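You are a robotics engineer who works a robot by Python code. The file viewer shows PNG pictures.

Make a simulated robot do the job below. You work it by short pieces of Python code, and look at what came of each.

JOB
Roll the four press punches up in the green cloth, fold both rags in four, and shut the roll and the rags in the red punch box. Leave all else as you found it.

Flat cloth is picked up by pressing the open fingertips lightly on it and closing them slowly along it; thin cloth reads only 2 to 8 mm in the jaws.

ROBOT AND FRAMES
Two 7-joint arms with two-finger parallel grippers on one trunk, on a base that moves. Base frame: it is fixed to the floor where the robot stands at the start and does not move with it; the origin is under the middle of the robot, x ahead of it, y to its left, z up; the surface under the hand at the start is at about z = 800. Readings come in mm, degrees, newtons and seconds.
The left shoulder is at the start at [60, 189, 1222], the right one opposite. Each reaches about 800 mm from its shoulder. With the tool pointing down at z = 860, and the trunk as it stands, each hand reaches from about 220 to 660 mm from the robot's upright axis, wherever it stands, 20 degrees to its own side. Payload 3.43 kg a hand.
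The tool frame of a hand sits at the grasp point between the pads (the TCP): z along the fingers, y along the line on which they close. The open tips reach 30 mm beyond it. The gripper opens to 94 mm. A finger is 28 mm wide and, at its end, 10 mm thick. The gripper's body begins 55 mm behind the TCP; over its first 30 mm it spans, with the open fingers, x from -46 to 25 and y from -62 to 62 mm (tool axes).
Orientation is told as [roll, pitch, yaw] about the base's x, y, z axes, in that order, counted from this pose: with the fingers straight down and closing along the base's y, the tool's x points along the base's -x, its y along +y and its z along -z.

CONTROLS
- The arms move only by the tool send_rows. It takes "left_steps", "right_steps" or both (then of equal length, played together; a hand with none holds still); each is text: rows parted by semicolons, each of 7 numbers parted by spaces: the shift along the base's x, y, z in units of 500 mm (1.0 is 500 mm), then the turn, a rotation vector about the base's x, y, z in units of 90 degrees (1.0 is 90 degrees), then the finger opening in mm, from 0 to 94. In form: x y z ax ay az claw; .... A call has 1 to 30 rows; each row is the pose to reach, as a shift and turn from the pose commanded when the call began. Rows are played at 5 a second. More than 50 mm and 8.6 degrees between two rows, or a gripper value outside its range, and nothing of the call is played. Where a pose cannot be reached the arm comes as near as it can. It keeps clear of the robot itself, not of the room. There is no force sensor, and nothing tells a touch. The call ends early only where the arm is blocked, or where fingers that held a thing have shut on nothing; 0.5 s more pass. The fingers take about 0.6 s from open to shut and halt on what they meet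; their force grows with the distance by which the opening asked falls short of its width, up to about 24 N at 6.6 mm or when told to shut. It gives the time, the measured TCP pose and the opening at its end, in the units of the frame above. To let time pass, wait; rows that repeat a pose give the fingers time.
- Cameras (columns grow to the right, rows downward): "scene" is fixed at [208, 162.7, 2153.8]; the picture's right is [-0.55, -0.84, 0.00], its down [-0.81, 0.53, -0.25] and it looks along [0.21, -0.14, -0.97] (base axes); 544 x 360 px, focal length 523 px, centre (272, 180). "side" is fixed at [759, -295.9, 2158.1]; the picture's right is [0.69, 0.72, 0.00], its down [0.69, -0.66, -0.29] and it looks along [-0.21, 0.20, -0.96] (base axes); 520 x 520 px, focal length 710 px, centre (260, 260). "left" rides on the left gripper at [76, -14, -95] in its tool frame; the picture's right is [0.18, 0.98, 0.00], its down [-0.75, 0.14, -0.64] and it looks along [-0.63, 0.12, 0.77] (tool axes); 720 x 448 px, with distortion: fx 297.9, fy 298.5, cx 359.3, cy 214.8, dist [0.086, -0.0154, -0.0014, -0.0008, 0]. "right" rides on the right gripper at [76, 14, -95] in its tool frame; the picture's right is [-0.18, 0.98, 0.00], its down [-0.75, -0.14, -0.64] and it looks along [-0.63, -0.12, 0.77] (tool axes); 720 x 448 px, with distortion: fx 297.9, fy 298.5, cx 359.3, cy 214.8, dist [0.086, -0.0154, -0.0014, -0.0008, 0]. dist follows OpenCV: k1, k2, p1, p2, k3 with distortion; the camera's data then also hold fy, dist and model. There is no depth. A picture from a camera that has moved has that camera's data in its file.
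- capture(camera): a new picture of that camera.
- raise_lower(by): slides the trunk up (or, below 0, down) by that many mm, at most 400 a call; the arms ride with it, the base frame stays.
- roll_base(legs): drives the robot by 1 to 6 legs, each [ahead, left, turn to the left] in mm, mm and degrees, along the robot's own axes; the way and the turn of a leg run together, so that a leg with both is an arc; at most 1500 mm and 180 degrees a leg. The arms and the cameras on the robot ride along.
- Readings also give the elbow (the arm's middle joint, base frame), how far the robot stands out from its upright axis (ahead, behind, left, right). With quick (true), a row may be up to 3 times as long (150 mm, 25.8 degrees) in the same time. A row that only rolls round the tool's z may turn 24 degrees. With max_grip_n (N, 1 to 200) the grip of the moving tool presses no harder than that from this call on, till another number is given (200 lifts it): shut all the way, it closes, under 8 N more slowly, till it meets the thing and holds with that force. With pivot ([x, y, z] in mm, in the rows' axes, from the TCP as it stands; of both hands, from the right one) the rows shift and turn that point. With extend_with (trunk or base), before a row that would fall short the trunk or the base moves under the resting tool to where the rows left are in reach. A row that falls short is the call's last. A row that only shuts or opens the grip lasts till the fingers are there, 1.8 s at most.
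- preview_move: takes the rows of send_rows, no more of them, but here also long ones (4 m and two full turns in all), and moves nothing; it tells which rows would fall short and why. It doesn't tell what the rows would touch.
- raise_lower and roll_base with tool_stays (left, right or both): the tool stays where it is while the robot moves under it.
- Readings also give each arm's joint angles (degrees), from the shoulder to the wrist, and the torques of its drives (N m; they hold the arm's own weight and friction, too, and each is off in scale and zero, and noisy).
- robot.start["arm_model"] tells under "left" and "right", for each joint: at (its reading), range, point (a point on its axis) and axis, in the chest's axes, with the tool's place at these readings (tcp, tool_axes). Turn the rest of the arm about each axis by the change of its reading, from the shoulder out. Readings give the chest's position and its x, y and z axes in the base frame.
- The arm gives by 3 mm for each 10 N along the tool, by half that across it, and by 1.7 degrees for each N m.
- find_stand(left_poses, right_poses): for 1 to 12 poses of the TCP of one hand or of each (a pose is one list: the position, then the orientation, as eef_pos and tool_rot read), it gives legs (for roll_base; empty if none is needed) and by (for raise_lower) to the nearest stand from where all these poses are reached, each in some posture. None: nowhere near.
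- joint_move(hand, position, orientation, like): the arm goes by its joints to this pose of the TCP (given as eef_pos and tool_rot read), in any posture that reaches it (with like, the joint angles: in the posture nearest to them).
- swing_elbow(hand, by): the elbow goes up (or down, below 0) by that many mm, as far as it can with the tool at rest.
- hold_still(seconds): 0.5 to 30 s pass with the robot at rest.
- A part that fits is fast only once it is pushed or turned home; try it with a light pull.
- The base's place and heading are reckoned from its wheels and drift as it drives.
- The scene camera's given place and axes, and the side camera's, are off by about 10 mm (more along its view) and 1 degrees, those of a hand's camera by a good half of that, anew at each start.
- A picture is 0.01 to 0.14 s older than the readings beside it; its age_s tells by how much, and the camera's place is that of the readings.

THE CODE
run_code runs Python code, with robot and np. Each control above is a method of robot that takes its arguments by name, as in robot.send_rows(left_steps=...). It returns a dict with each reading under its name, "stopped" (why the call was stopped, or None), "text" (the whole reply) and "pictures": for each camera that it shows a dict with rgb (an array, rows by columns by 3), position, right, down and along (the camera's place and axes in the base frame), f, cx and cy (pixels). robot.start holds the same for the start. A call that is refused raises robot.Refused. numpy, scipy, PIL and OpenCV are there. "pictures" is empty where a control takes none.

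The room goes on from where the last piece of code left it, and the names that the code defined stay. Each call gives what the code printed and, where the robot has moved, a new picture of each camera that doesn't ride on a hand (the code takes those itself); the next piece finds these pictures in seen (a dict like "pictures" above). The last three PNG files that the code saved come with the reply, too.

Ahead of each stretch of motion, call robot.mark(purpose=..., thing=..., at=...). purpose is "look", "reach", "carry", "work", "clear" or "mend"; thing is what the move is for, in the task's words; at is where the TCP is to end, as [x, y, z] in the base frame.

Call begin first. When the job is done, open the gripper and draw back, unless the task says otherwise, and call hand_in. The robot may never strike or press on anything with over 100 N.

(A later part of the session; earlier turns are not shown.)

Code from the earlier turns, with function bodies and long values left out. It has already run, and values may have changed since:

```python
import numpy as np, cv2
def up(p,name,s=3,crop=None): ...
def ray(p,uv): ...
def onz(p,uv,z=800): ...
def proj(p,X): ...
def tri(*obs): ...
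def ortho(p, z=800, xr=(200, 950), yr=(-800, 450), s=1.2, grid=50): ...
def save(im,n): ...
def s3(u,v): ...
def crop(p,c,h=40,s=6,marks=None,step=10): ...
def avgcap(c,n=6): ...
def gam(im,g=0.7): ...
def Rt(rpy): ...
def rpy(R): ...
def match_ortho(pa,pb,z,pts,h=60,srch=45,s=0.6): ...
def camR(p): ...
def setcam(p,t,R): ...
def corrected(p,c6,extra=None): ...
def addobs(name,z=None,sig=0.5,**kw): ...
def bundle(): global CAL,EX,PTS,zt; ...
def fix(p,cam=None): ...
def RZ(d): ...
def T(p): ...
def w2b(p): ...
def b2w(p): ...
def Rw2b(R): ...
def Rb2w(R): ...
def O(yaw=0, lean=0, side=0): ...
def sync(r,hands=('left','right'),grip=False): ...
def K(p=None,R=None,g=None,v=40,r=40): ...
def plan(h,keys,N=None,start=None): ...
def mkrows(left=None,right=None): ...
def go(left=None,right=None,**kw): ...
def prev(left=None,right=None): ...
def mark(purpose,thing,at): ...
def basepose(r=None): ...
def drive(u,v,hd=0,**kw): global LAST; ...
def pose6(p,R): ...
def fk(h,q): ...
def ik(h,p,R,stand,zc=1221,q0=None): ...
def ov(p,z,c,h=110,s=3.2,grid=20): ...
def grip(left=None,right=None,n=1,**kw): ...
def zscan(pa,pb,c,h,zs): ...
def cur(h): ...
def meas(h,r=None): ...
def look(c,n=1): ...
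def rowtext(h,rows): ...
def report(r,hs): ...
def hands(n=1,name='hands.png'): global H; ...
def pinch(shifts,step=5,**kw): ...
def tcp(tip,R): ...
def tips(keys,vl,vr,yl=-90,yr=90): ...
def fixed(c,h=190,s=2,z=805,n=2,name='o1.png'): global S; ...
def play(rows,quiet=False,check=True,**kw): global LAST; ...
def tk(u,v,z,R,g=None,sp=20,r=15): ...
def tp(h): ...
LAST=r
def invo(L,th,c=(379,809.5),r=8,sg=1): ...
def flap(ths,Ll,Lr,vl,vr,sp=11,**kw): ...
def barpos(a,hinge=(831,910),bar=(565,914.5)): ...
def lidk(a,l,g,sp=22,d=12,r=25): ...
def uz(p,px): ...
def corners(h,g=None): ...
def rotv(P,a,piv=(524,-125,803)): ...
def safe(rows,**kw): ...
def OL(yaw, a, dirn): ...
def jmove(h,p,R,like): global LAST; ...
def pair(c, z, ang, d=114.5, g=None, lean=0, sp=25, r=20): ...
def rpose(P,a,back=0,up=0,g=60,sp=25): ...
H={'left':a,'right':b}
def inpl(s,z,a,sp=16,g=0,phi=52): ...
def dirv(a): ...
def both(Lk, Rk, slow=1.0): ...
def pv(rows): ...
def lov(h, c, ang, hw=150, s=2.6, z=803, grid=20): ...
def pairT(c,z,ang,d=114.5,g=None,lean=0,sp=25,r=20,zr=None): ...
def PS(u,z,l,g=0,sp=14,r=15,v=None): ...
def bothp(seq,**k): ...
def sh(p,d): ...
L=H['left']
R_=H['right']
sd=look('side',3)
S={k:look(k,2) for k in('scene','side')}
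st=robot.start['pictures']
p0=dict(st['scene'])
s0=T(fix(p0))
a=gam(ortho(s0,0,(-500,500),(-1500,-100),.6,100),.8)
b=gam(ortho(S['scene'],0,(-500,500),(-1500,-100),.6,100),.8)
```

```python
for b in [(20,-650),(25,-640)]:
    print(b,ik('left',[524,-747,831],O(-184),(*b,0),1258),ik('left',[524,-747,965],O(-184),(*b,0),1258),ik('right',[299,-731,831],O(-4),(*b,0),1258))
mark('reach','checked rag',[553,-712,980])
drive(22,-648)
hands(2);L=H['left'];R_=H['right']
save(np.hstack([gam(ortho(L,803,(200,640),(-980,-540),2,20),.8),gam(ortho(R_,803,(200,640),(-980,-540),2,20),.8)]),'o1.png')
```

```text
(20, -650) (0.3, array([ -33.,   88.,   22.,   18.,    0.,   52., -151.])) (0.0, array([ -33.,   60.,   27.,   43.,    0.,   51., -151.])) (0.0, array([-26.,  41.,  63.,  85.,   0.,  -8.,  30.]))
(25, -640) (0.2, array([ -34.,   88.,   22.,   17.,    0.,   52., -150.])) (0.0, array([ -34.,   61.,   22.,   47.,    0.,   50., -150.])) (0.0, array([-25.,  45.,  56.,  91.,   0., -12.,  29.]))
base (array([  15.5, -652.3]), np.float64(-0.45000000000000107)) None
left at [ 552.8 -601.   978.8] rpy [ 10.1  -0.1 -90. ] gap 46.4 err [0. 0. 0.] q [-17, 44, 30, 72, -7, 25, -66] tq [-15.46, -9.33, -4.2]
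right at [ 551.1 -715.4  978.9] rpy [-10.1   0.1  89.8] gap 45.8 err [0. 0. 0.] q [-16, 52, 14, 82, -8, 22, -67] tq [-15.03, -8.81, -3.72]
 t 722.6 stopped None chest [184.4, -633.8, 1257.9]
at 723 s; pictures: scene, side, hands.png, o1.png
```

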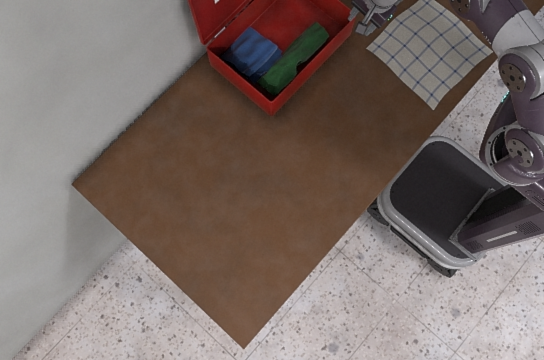

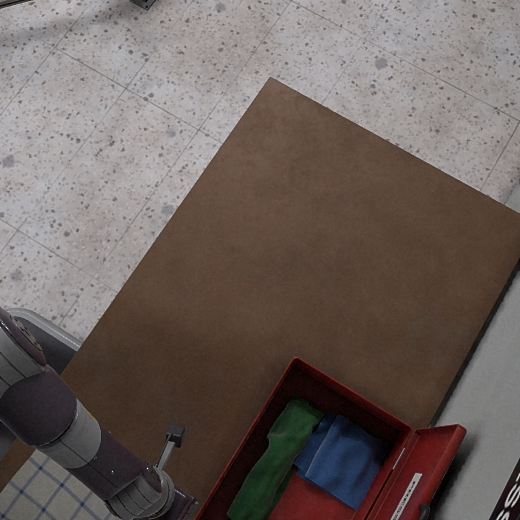

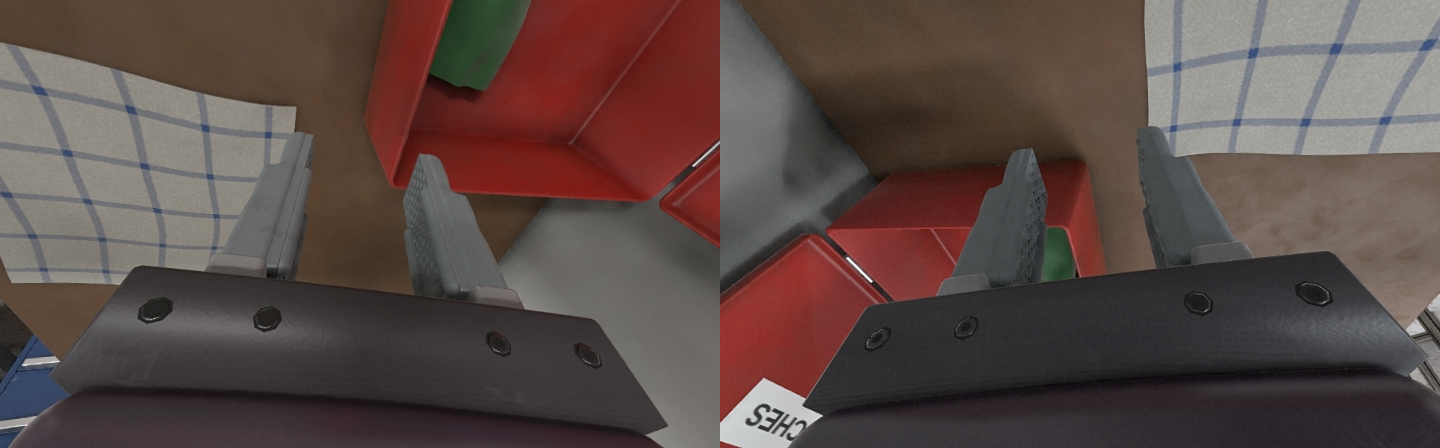

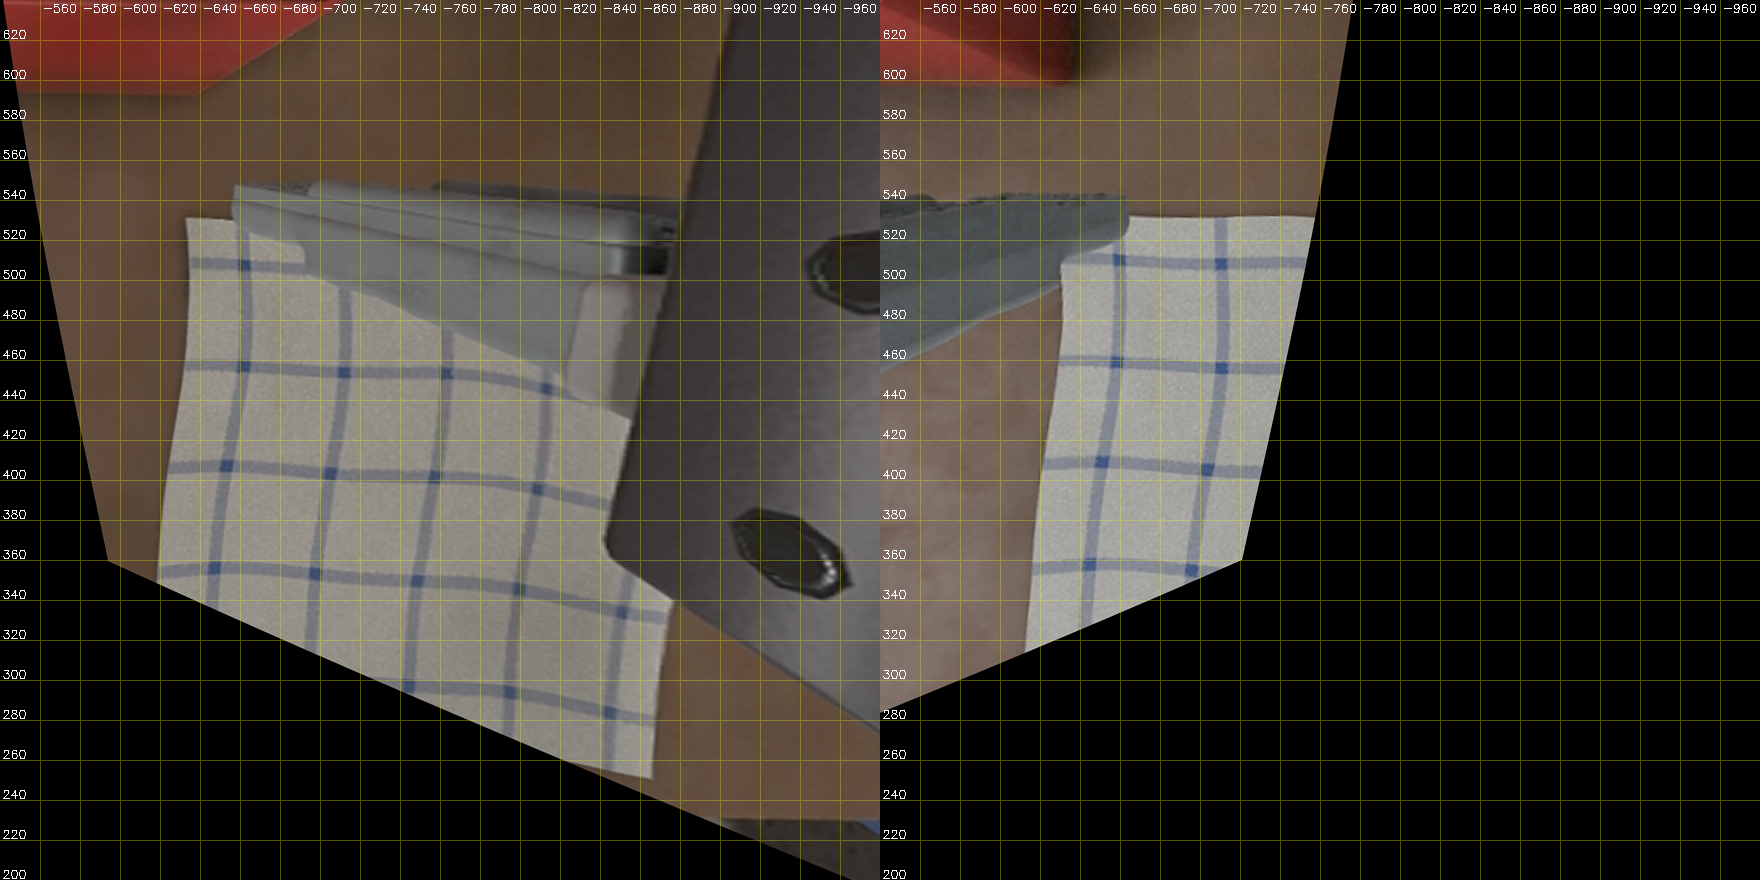

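```python
cM=np.array([400,-749.]);aM=-184.4;dM=226
seq=[pair((480,-705),935,-125,170,50,4,sp=28),pair((418,-742),890,-165,220,54,0,sp=25),pair(cM,862,aM,dM,54,0,sp=18),pair(cM,843,aM,dM,54,0,sp=12)]
rows=bothp(seq);pv(rows)
fut=[pair(cM,801,aM,dM,0),pair((402,-748),880,aM,dM,0),pair((405,-755),935,-180,dM,0),pair((405,-700),865,-180,dM,0),pair((405,-650),812,-180,dM,0)]
pv(bothp(seq+fut))
```

```text
16 rows: every row is in reach
[117, 125, 136, 148, 161, 170, 174, 181, 192, 205, 216, 219, 221, 225, 226, 226]
29 rows: every row is in reach
[117, 126, 136, 148, 162, 170, 174, 182, 193, 206, 217, 219, 222, 226, 226, 226, 226, 226, 226, 226, 226, 226, 226, 226, 226, 226, 226, 226, 226]
at 723 s; pictures: scene, side
```

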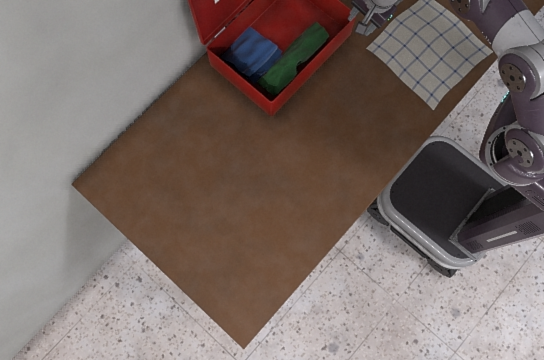

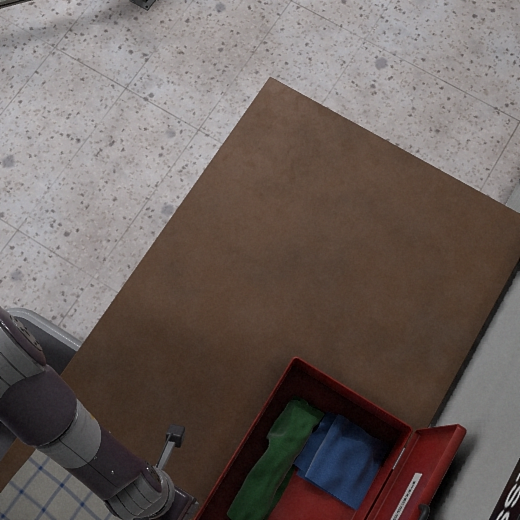

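```python
mark('reach','checked rag',seq[-1][1]['p'])
safe(rows)
hands(2)
save(np.hstack([lov('left',cM,-4.4,170),lov('right',cM,-4.4,170)]),'o1.png')
```

```text
left at [ 511.8 -759.8  874.1] rpy [  0.1  -0.1 175.8] gap 52.5 err [-0.9 -2.1  1.1] q [-34, 78, 12, 48, 0, 42, -150] tq [-17.52, -10.14, -4.92]
right at [ 286.4 -742.4  873.7] rpy [ 0.1  0.1 -4.2] gap 55.0 err [-0.9 -2.   0.7] q [-25, 21, 77, 84, 0, -2, 29] tq [-8.58, -5.9, -0.37]
 t 726.9 stopped None chest [183.3, -637.0, 1255.1]
at 727 s; pictures: scene, side, hands.png, o1.png
```

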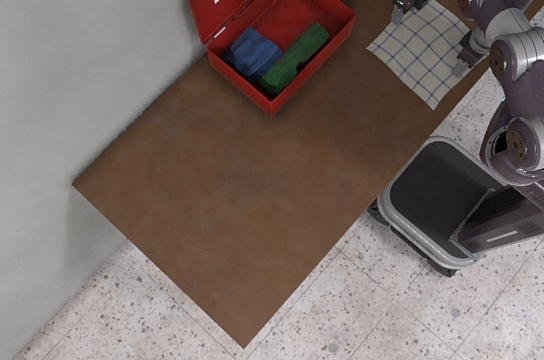

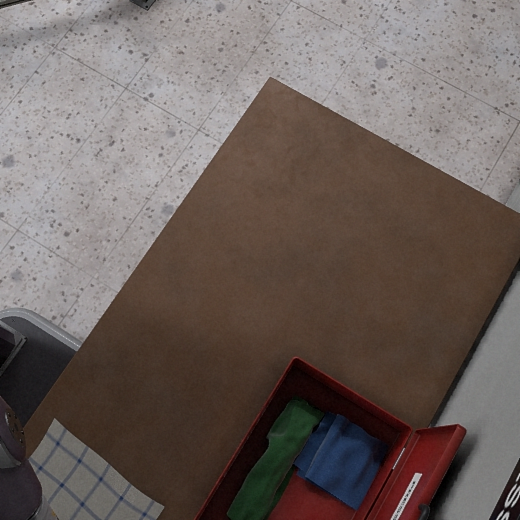

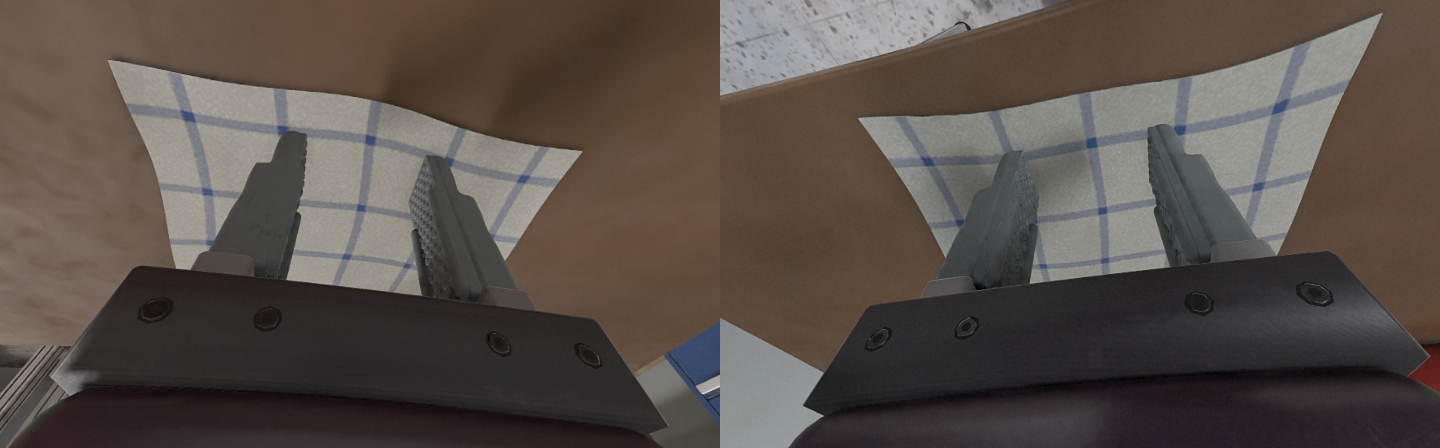

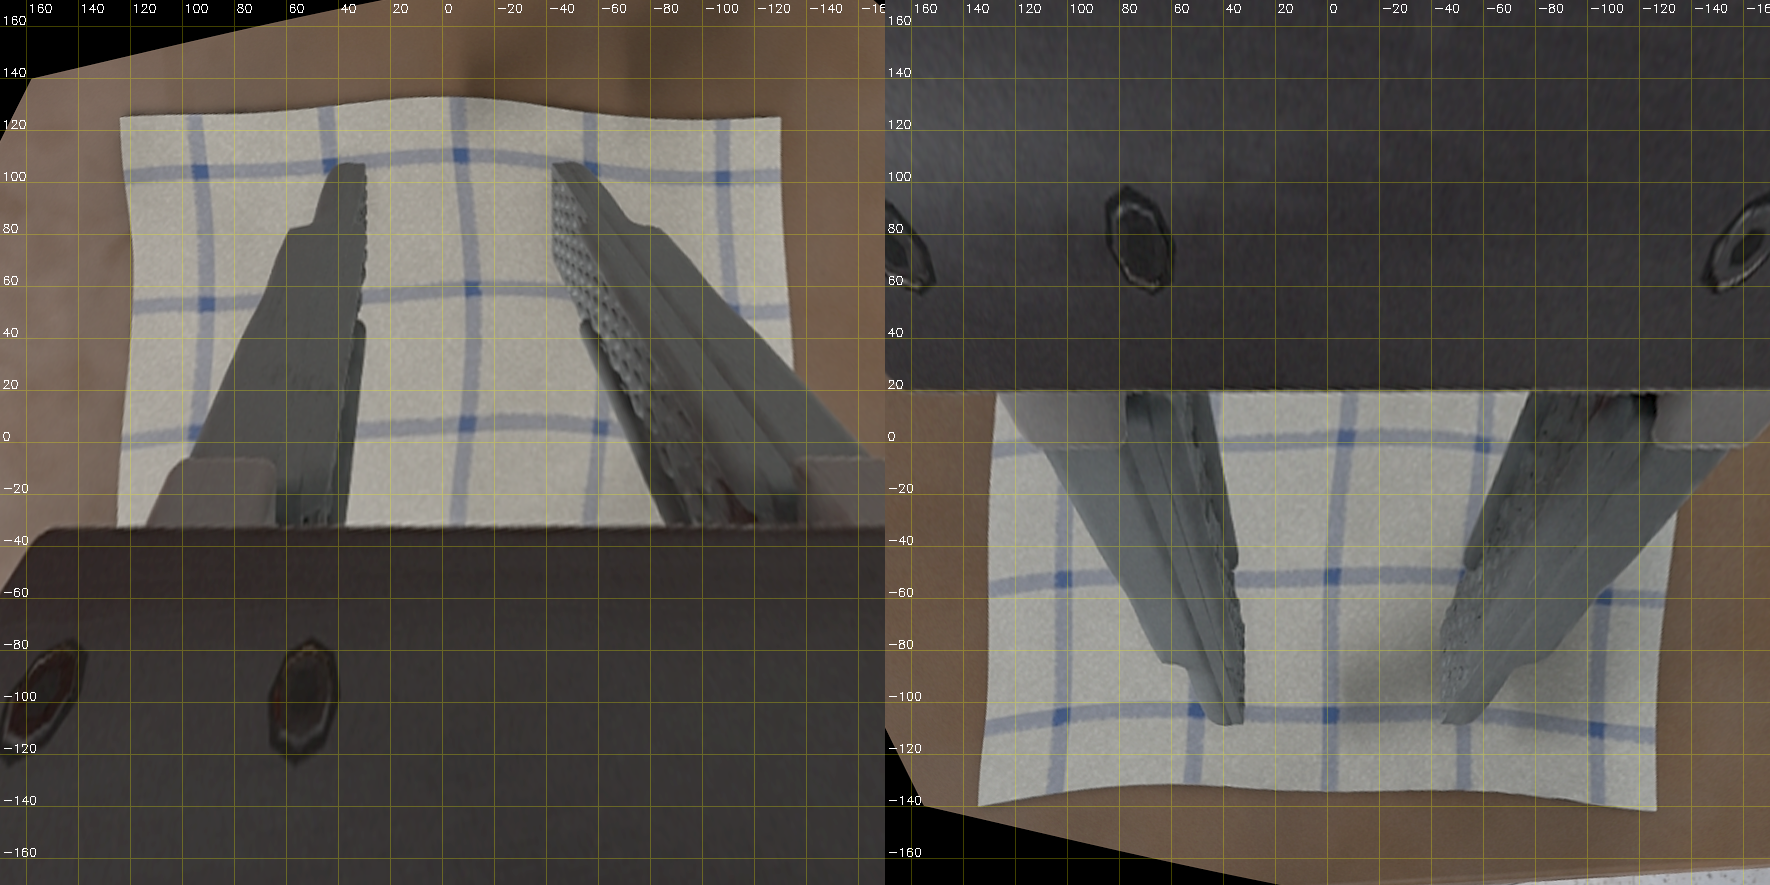

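```python
e=dirv(-4.4);n_=dirv(85.6)
PL=cM+113*e-3.5*n_+[.9,2];PR=cM-115*e+3*n_+[.9,2]
rows=both([K([*PL,839],O(aM-1),54,14,3),K([*PL,829.6],O(aM-1),54,4,3)],[K([*PR,839],O(aM+179),54,14,3),K([*PR,830.3],O(aM+179),54,4,3)])
mark('reach','checked rag',[*PR,830])
safe(rows)
hands(1)
```

```text
left at [ 512.  -760.9  831.4] rpy [  0.2   0.1 174.8] gap 52.5 err [-1.3 -1.7  1.8] q [-34, 87, 9, 41, 0, 42, -151] tq [-16.21, -9.48, -4.42]
right at [ 285.4 -736.9  832.6] rpy [ 0.1  0.3 -4.7] gap 52.2 err [-1.1 -1.7  2.3] q [-26, 35, 72, 80, -1, -6, 32] tq [-8.7, -4.9, -0.25]
 t 728.6 stopped None chest [182.8, -636.9, 1253.4]
at 729 s; pictures: scene, side, hands.png
```

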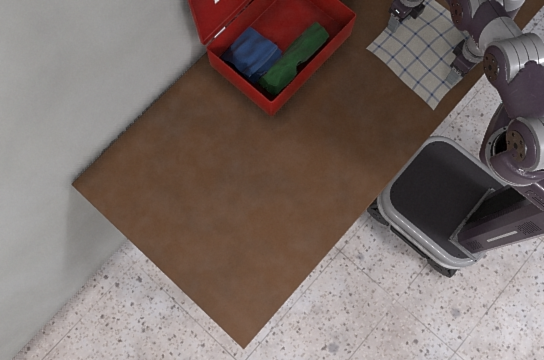

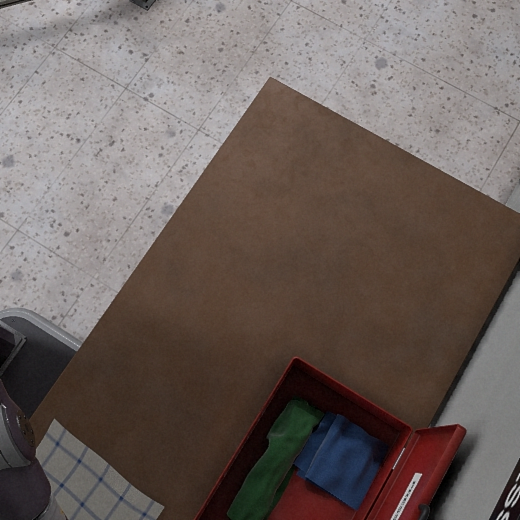

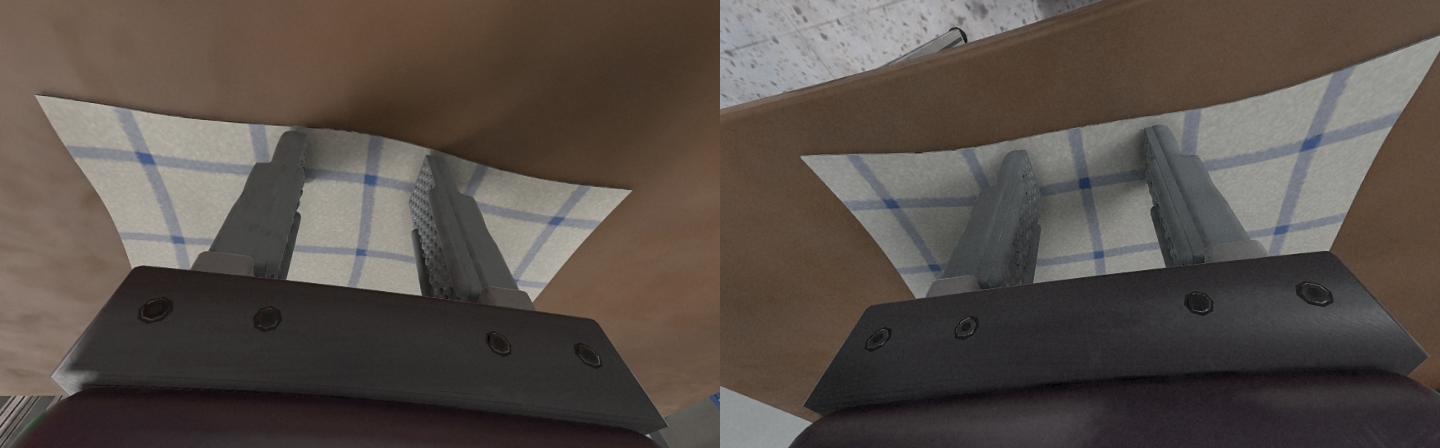

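```python
mark('work','checked rag',[*PR,830])
try: pinch({'left':[0,0,-1.5],'right':[0,0,-.2]})
except RuntimeError as ex: print(ex)
hands(1)
```

```text
left at [ 512.3 -761.8  831.3] rpy [  0.1   0.1 174.7] gap 2.6 err [-1.  -2.6  3.2] q [-34, 87, 9, 41, 0, 43, -151] tq [-14.59, -8.27, -3.59]
right at [ 285.3 -737.2  832.5] rpy [ 0.1  0.1 -5. ] gap 2.6 err [-1.2 -2.   2.4] q [-26, 34, 72, 80, -1, -6, 32] tq [-8.0, -4.39, -0.11]
 t 733.7 stopped None chest [182.8, -637.0, 1253.3]
at 734 s; pictures: scene, side, hands.png
```

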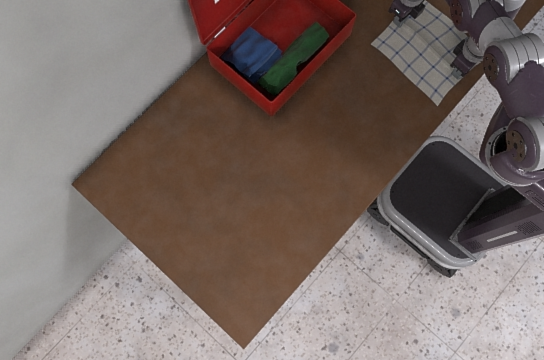

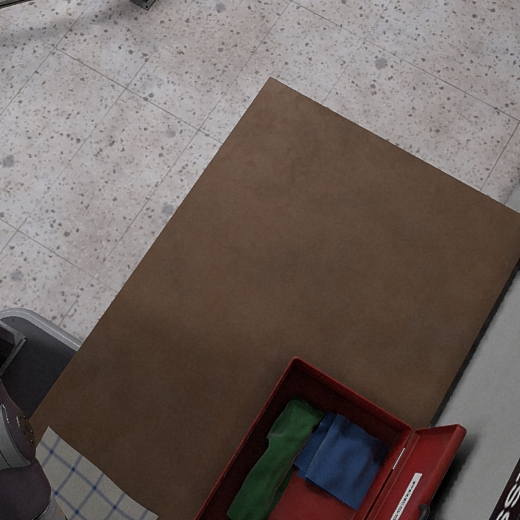

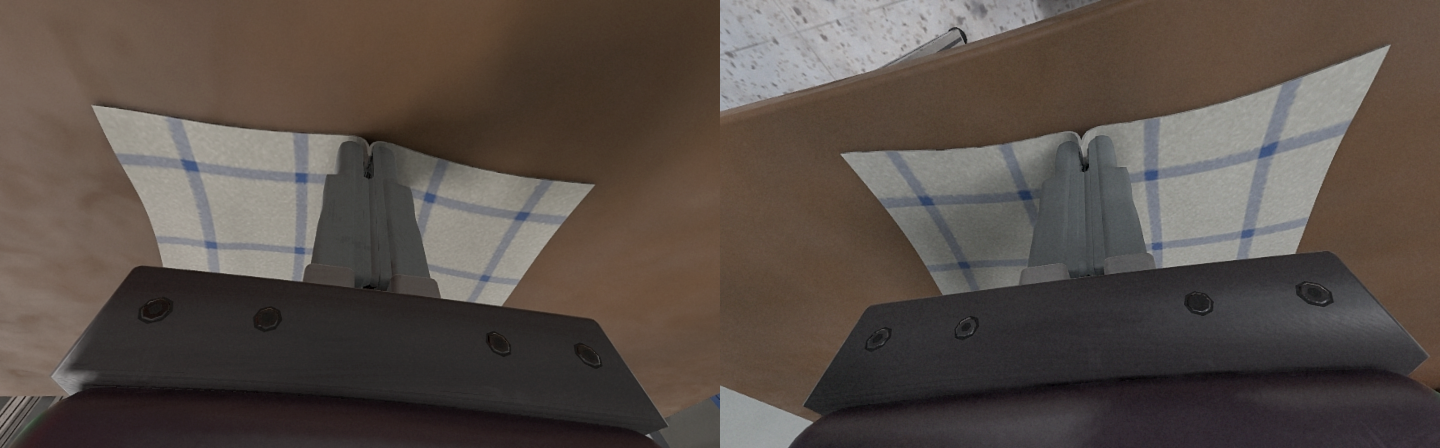

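```python
c0=(PL+PR)/2;dM=float(np.linalg.norm(PL-PR));a0=np.degrees(np.arctan2(*(PR-PL)[::-1]))-360;print(c0,dM,a0)
seq=[pair(c0,840,a0,dM,0,sp=12),pair((400,-755),890,a0+2,dM,0,sp=14),pair((400,-775),932,-181,dM,0,sp=12)]
lay=[pair((400,-773),910,-180,dM,0,sp=10,r=12),pair((400,-724),862,-180,dM,0,sp=14),pair((400,-684),822,-180,dM,0,sp=12,r=8),pair((400,-674),812,-180,dM,0,sp=8,r=5)]
pv(bothp(seq+lay))
mark('work','checked rag',seq[-1][1]['p'])
safe(bothp(seq))
hands(1)
```

```text
[ 399.9 -747.2] 228.09263469038194 -186.0329900022729
25 rows: every row is in reach
[228, 228, 228, 228, 228, 228, 228, 228, 228, 228, 228, 228, 228, 228, 228, 228, 228, 228, 228, 228, 228, 228, 228, 228, 228]
left at [ 512.3 -779.1  962. ] rpy [  0.    0.  178.8] gap 2.6 err [-1.8 -2.1  0. ] q [-35, 64, 18, 49, 0, 49, -145] tq [-18.24, -11.0, -5.39]
right at [ 284.9 -776.2  963.5] rpy [ 0.3  0.2 -0.4] gap 2.6 err [-1.1 -3.2  1.5] q [-17, 12, 58, 112, -10, -2, 27] tq [-6.64, -6.05, -0.36]
 t 737.3 stopped None chest [183.2, -637.3, 1258.5]
at 738 s; pictures: scene, side, hands.png
```

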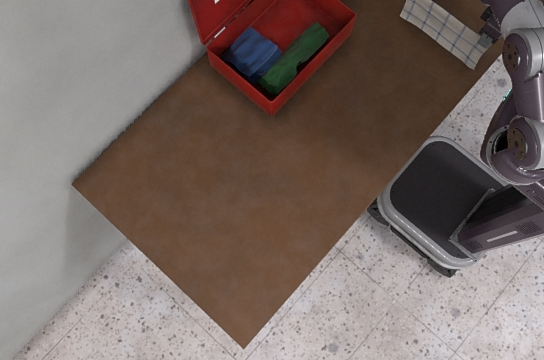

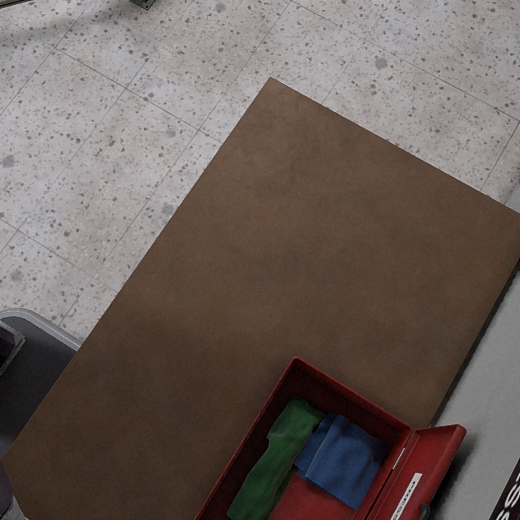

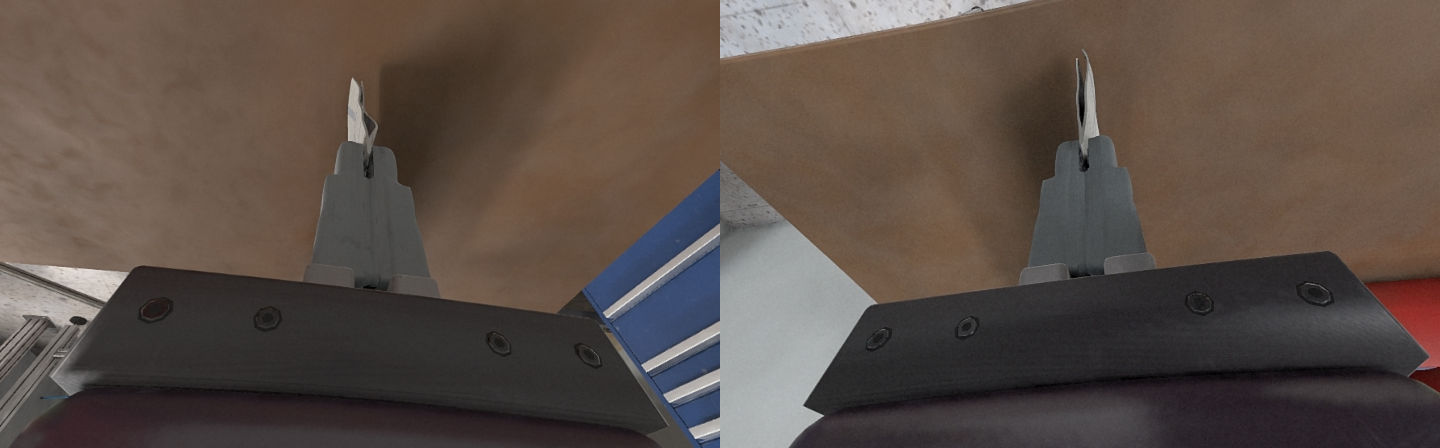

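```python
lay=[pair((400,-771),913,-180,dM,0,sp=10,r=10),pair((400,-748),894,-180,dM,0,sp=12),pair((400,-716),860,-180,dM,0,sp=14),pair((400,-682),822,-180,dM,0,sp=12,r=8),pair((400,-672),812,-180,dM,0,sp=8,r=5)]
mark('work','checked rag',lay[-1][1]['p'])
safe(bothp(lay))
hands(1,'h0.png')
rel=[pair((400,-664),816,-180,dM,30,sp=6,r=4),pair((400,-654),852,-180,dM,40,sp=14,r=12)]
l0=tk(505,-650,880,O(-135),44,22,15);r0=tk(370,-765,885,O(45),44,24,25)
l1,r1=pair((500,-716),872,-90,132,46,lean=0,sp=22);l2,r2=pair((508,-716),842,-90,114.5,46,lean=0,sp=12)
rows=both([s[0] for s in rel]+[l0,l1,l2],[s[1] for s in rel]+[r0,r1,r2]);pv(rows)
mark('reach','checked rag',r2['p'])
safe(rows)
hands(2)
save(np.hstack([lov('left',(480,-716),0,100,4.4,804,10),lov('right',(480,-716),0,100,4.4,804,10)]),'o1.png')
```

```text
left at [ 512.5 -673.1  842.4] rpy [   0.     0.1 -179.9] gap 2.6 err [-1.6 -1.1  0.4] q [-25, 70, 26, 52, 0, 32, -154] tq [-16.65, -9.65, -4.18]
right at [ 285.  -674.8  843.2] rpy [0.1 0.2 0.4] gap 2.6 err [-0.9 -2.8  1.2] q [-38, 38, 62, 84, -3, -3, 40] tq [-9.77, -5.88, -0.24]
 t 741.6 stopped None chest [183.5, -636.3, 1249.0]
20 rows: every row is in reach
[228, 228, 228, 228, 222, 208, 197, 188, 181, 177, 171, 160, 148, 139, 133, 131, 129, 124, 118, 114]
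left at [ 506.7 -660.1  872.6] rpy [  0.    0.2 -90.1] gap 46.7 err [-1.3 -1.3  0.6] q [-24, 61, 29, 59, 0, 31, -65] tq [-16.18, -9.12, -4.15]
right at [ 506.9 -776.7  873. ] rpy [ 0.2  0.3 90.1] gap 46.7 err [-1.1 -3.4  1. ] q [-9, 74, -5, 91, -1, 20, -81] tq [-15.39, -7.88, -2.55]
 t 746.7 stopped None chest [184.2, -636.6, 1246.7]
at 747 s; pictures: scene, side, h0.png, hands.png, o1.png
```

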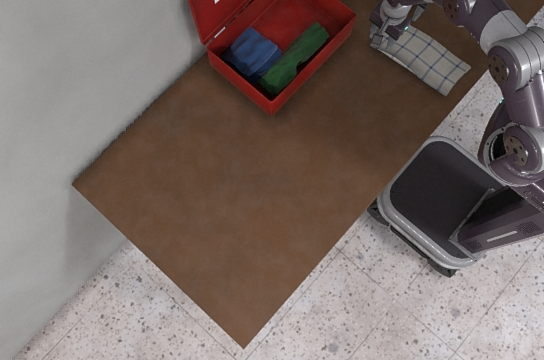

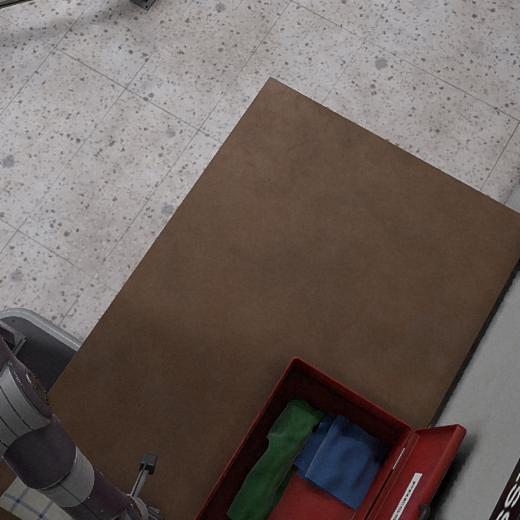

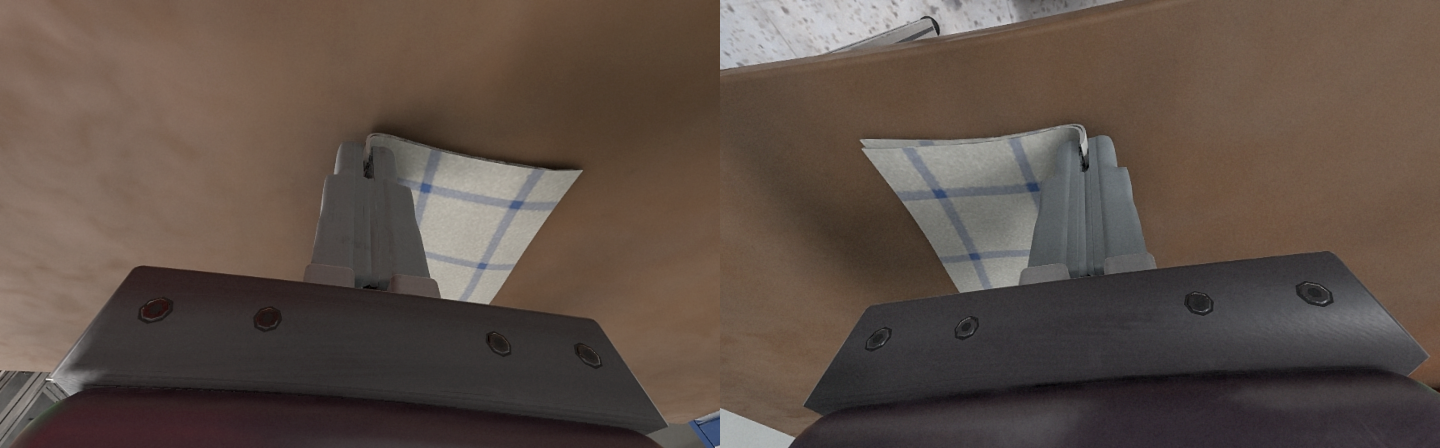

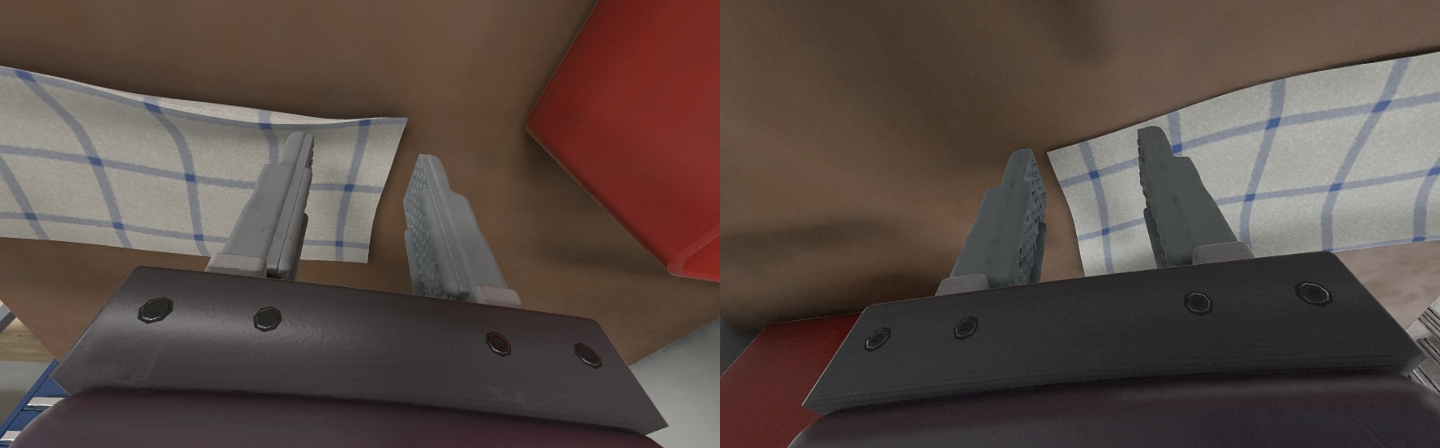

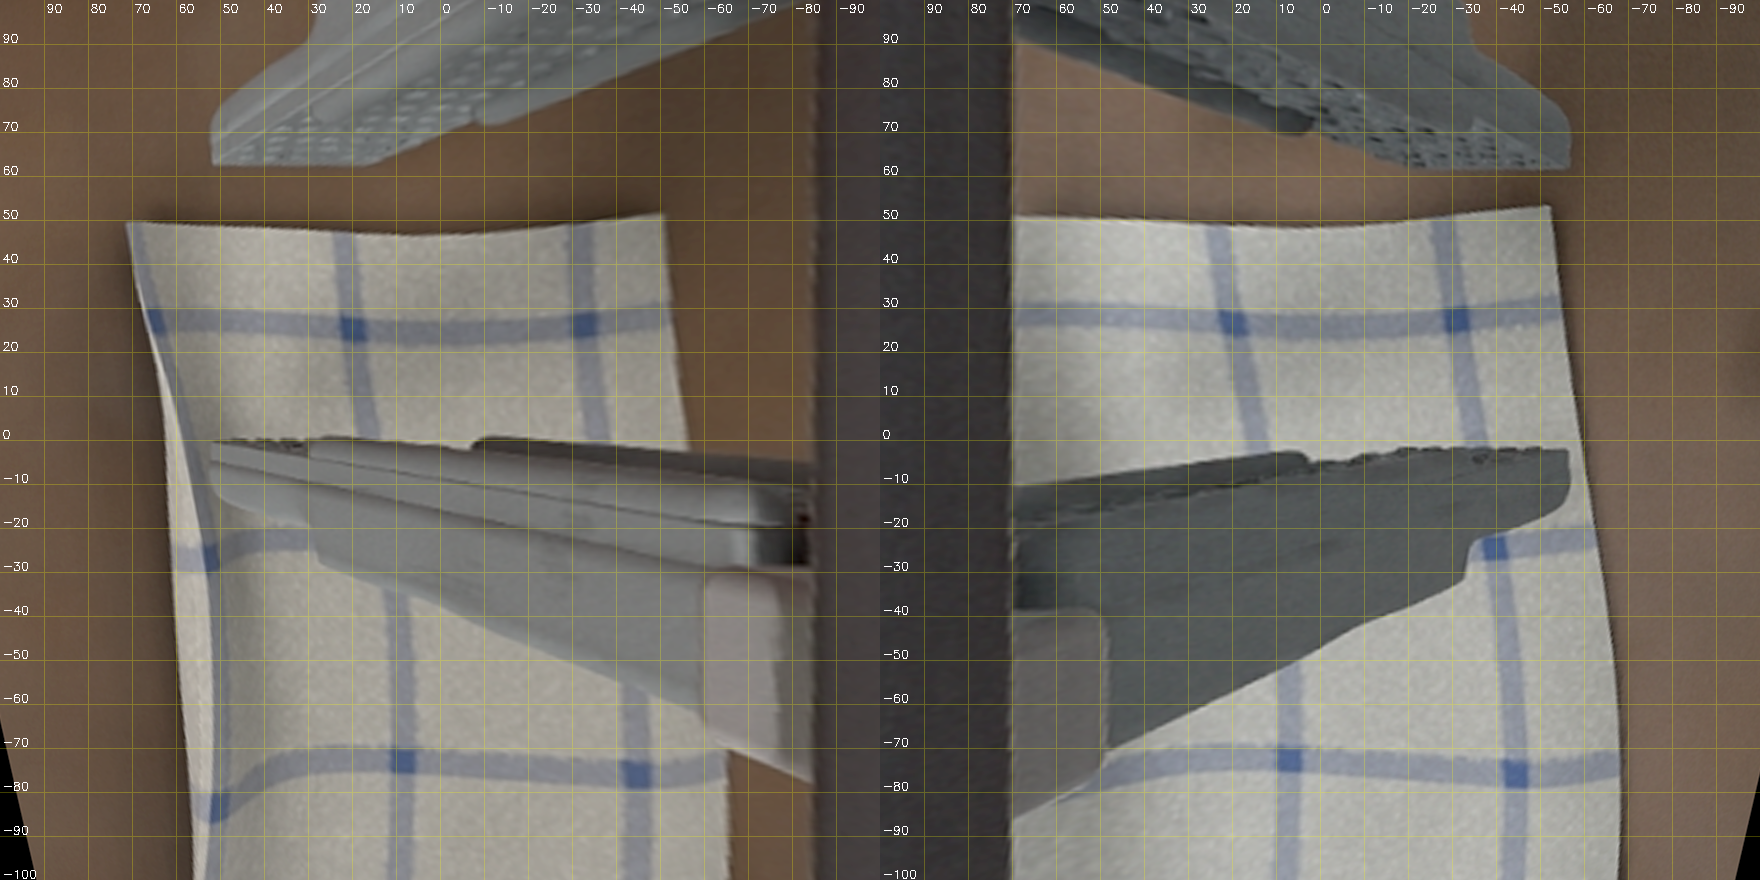

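```python
def pT(z,zr,sp):
    a,b=pairT((515.5,-706.7),z,-90,114.5,46,-1.0,sp,3,zr=zr);a['p'][0]-=1.5;b['p'][0]+=1.5;return a,b
s1=pT(812,812,12);s2=pT(799.9,799.6,4)
mark('reach','checked rag',s2[1]['p'])
safe(bothp([s1,s2]))
hands(1)
save(np.hstack([crop(gam(H['left']['rgb'],.8),(365,160),(110,70),4,step=20),crop(gam(H['right']['rgb'],.8),(365,160),(110,70),4,step=20)]),'c1.png')
```

```text
left at [ 513.3 -650.6  831.7] rpy [ -0.7   0.2 -90.1] gap 46.4 err [-1.3 -1.2  1.8] q [-22, 70, 26, 53, 0, 32, -67] tq [-14.81, -8.48, -3.6]
right at [ 516.9 -766.7  831.4] rpy [ 1.4  0.2 90.7] gap 46.7 err [-0.6 -2.7  1.8] q [-10, 82, -6, 81, 0, 23, -81] tq [-14.43, -7.78, -2.98]
 t 748.3 stopped None chest [183.8, -636.5, 1246.9]
at 748 s; pictures: scene, side, hands.png, c1.png
```

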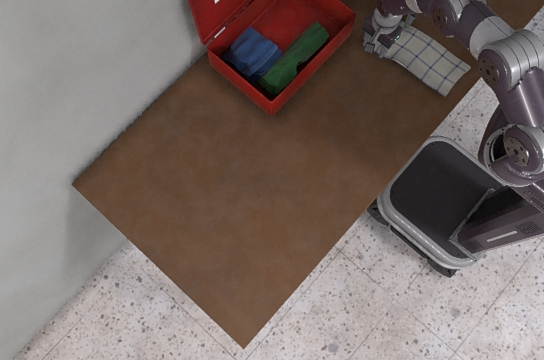

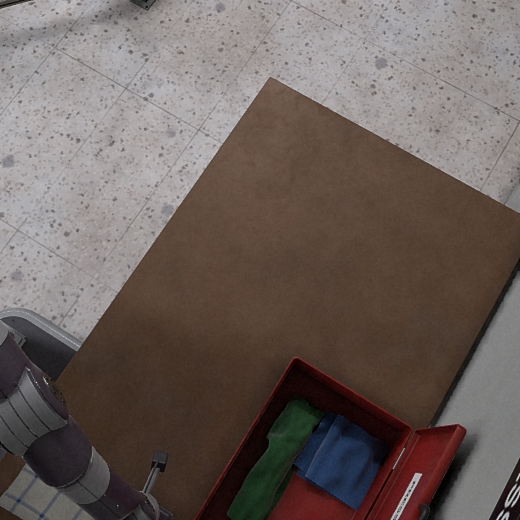

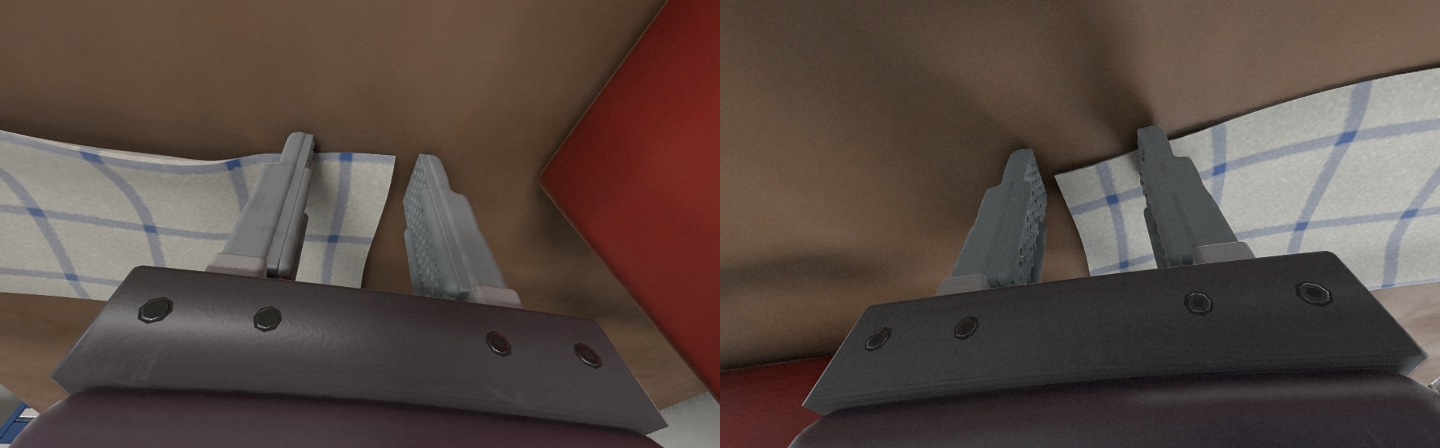

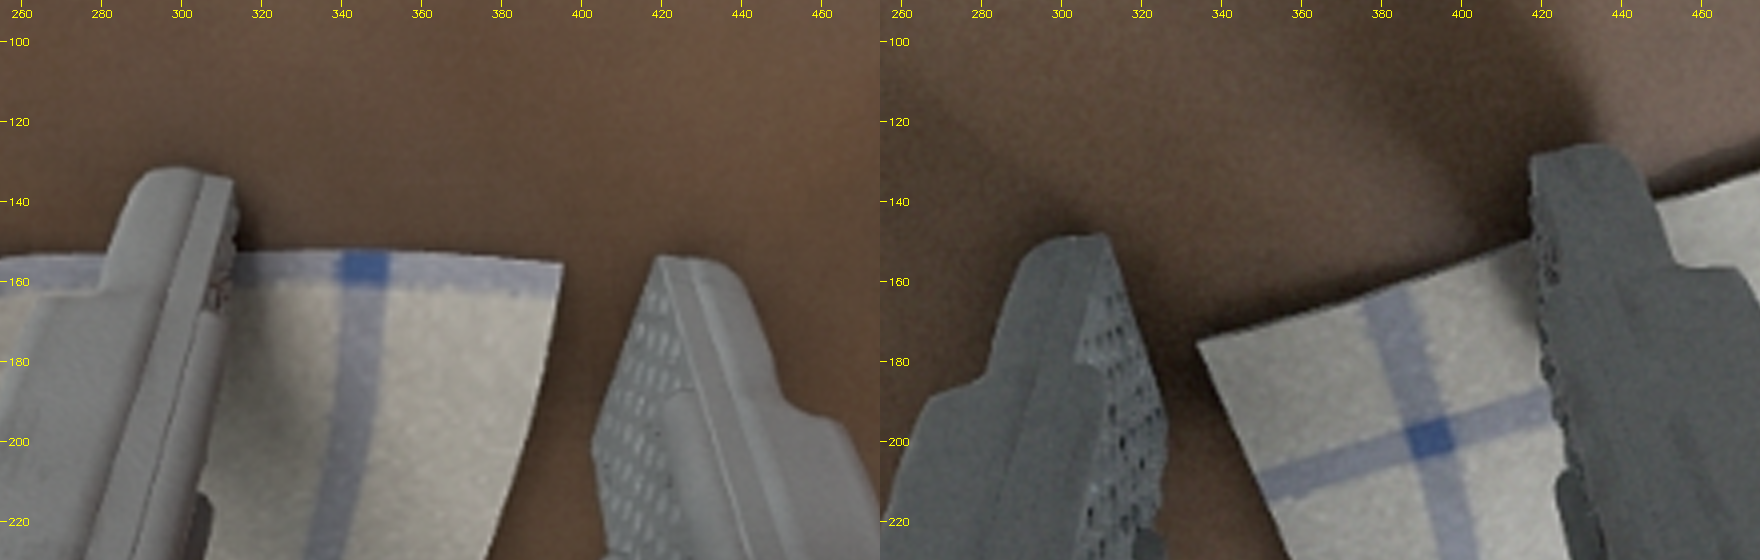

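```python
mark('work','checked rag',cur('right')[0]+[-22,0,0])
try: pinch({'left':[-22,0,-.9],'right':[-22,0,-1.1]},step=4)
except RuntimeError as ex: print(ex)
hands(1)
save(np.hstack([crop(gam(H['left']['rgb'],.8),(365,160),(110,70),4,step=20),crop(gam(H['right']['rgb'],.8),(365,160),(110,70),4,step=20)]),'c1.png')
```

```text
left at [ 493.  -650.8  832. ] rpy [ -0.5  -0.3 -89.8] gap 4.8 err [ 0.5 -1.3  3. ] q [-23, 66, 30, 57, 1, 27, -67] tq [-12.1, -6.18, -2.17]
right at [ 496.5 -766.7  831.7] rpy [ 1.2 -0.1 90.2] gap 2.6 err [ 1.  -2.8  3.2] q [-10, 80, -3, 86, 1, 19, -81] tq [-11.88, -5.8, -1.45]
 t 751.7 stopped None chest [183.2, -636.4, 1246.7]
at 752 s; pictures: scene, side, hands.png, c1.png
```

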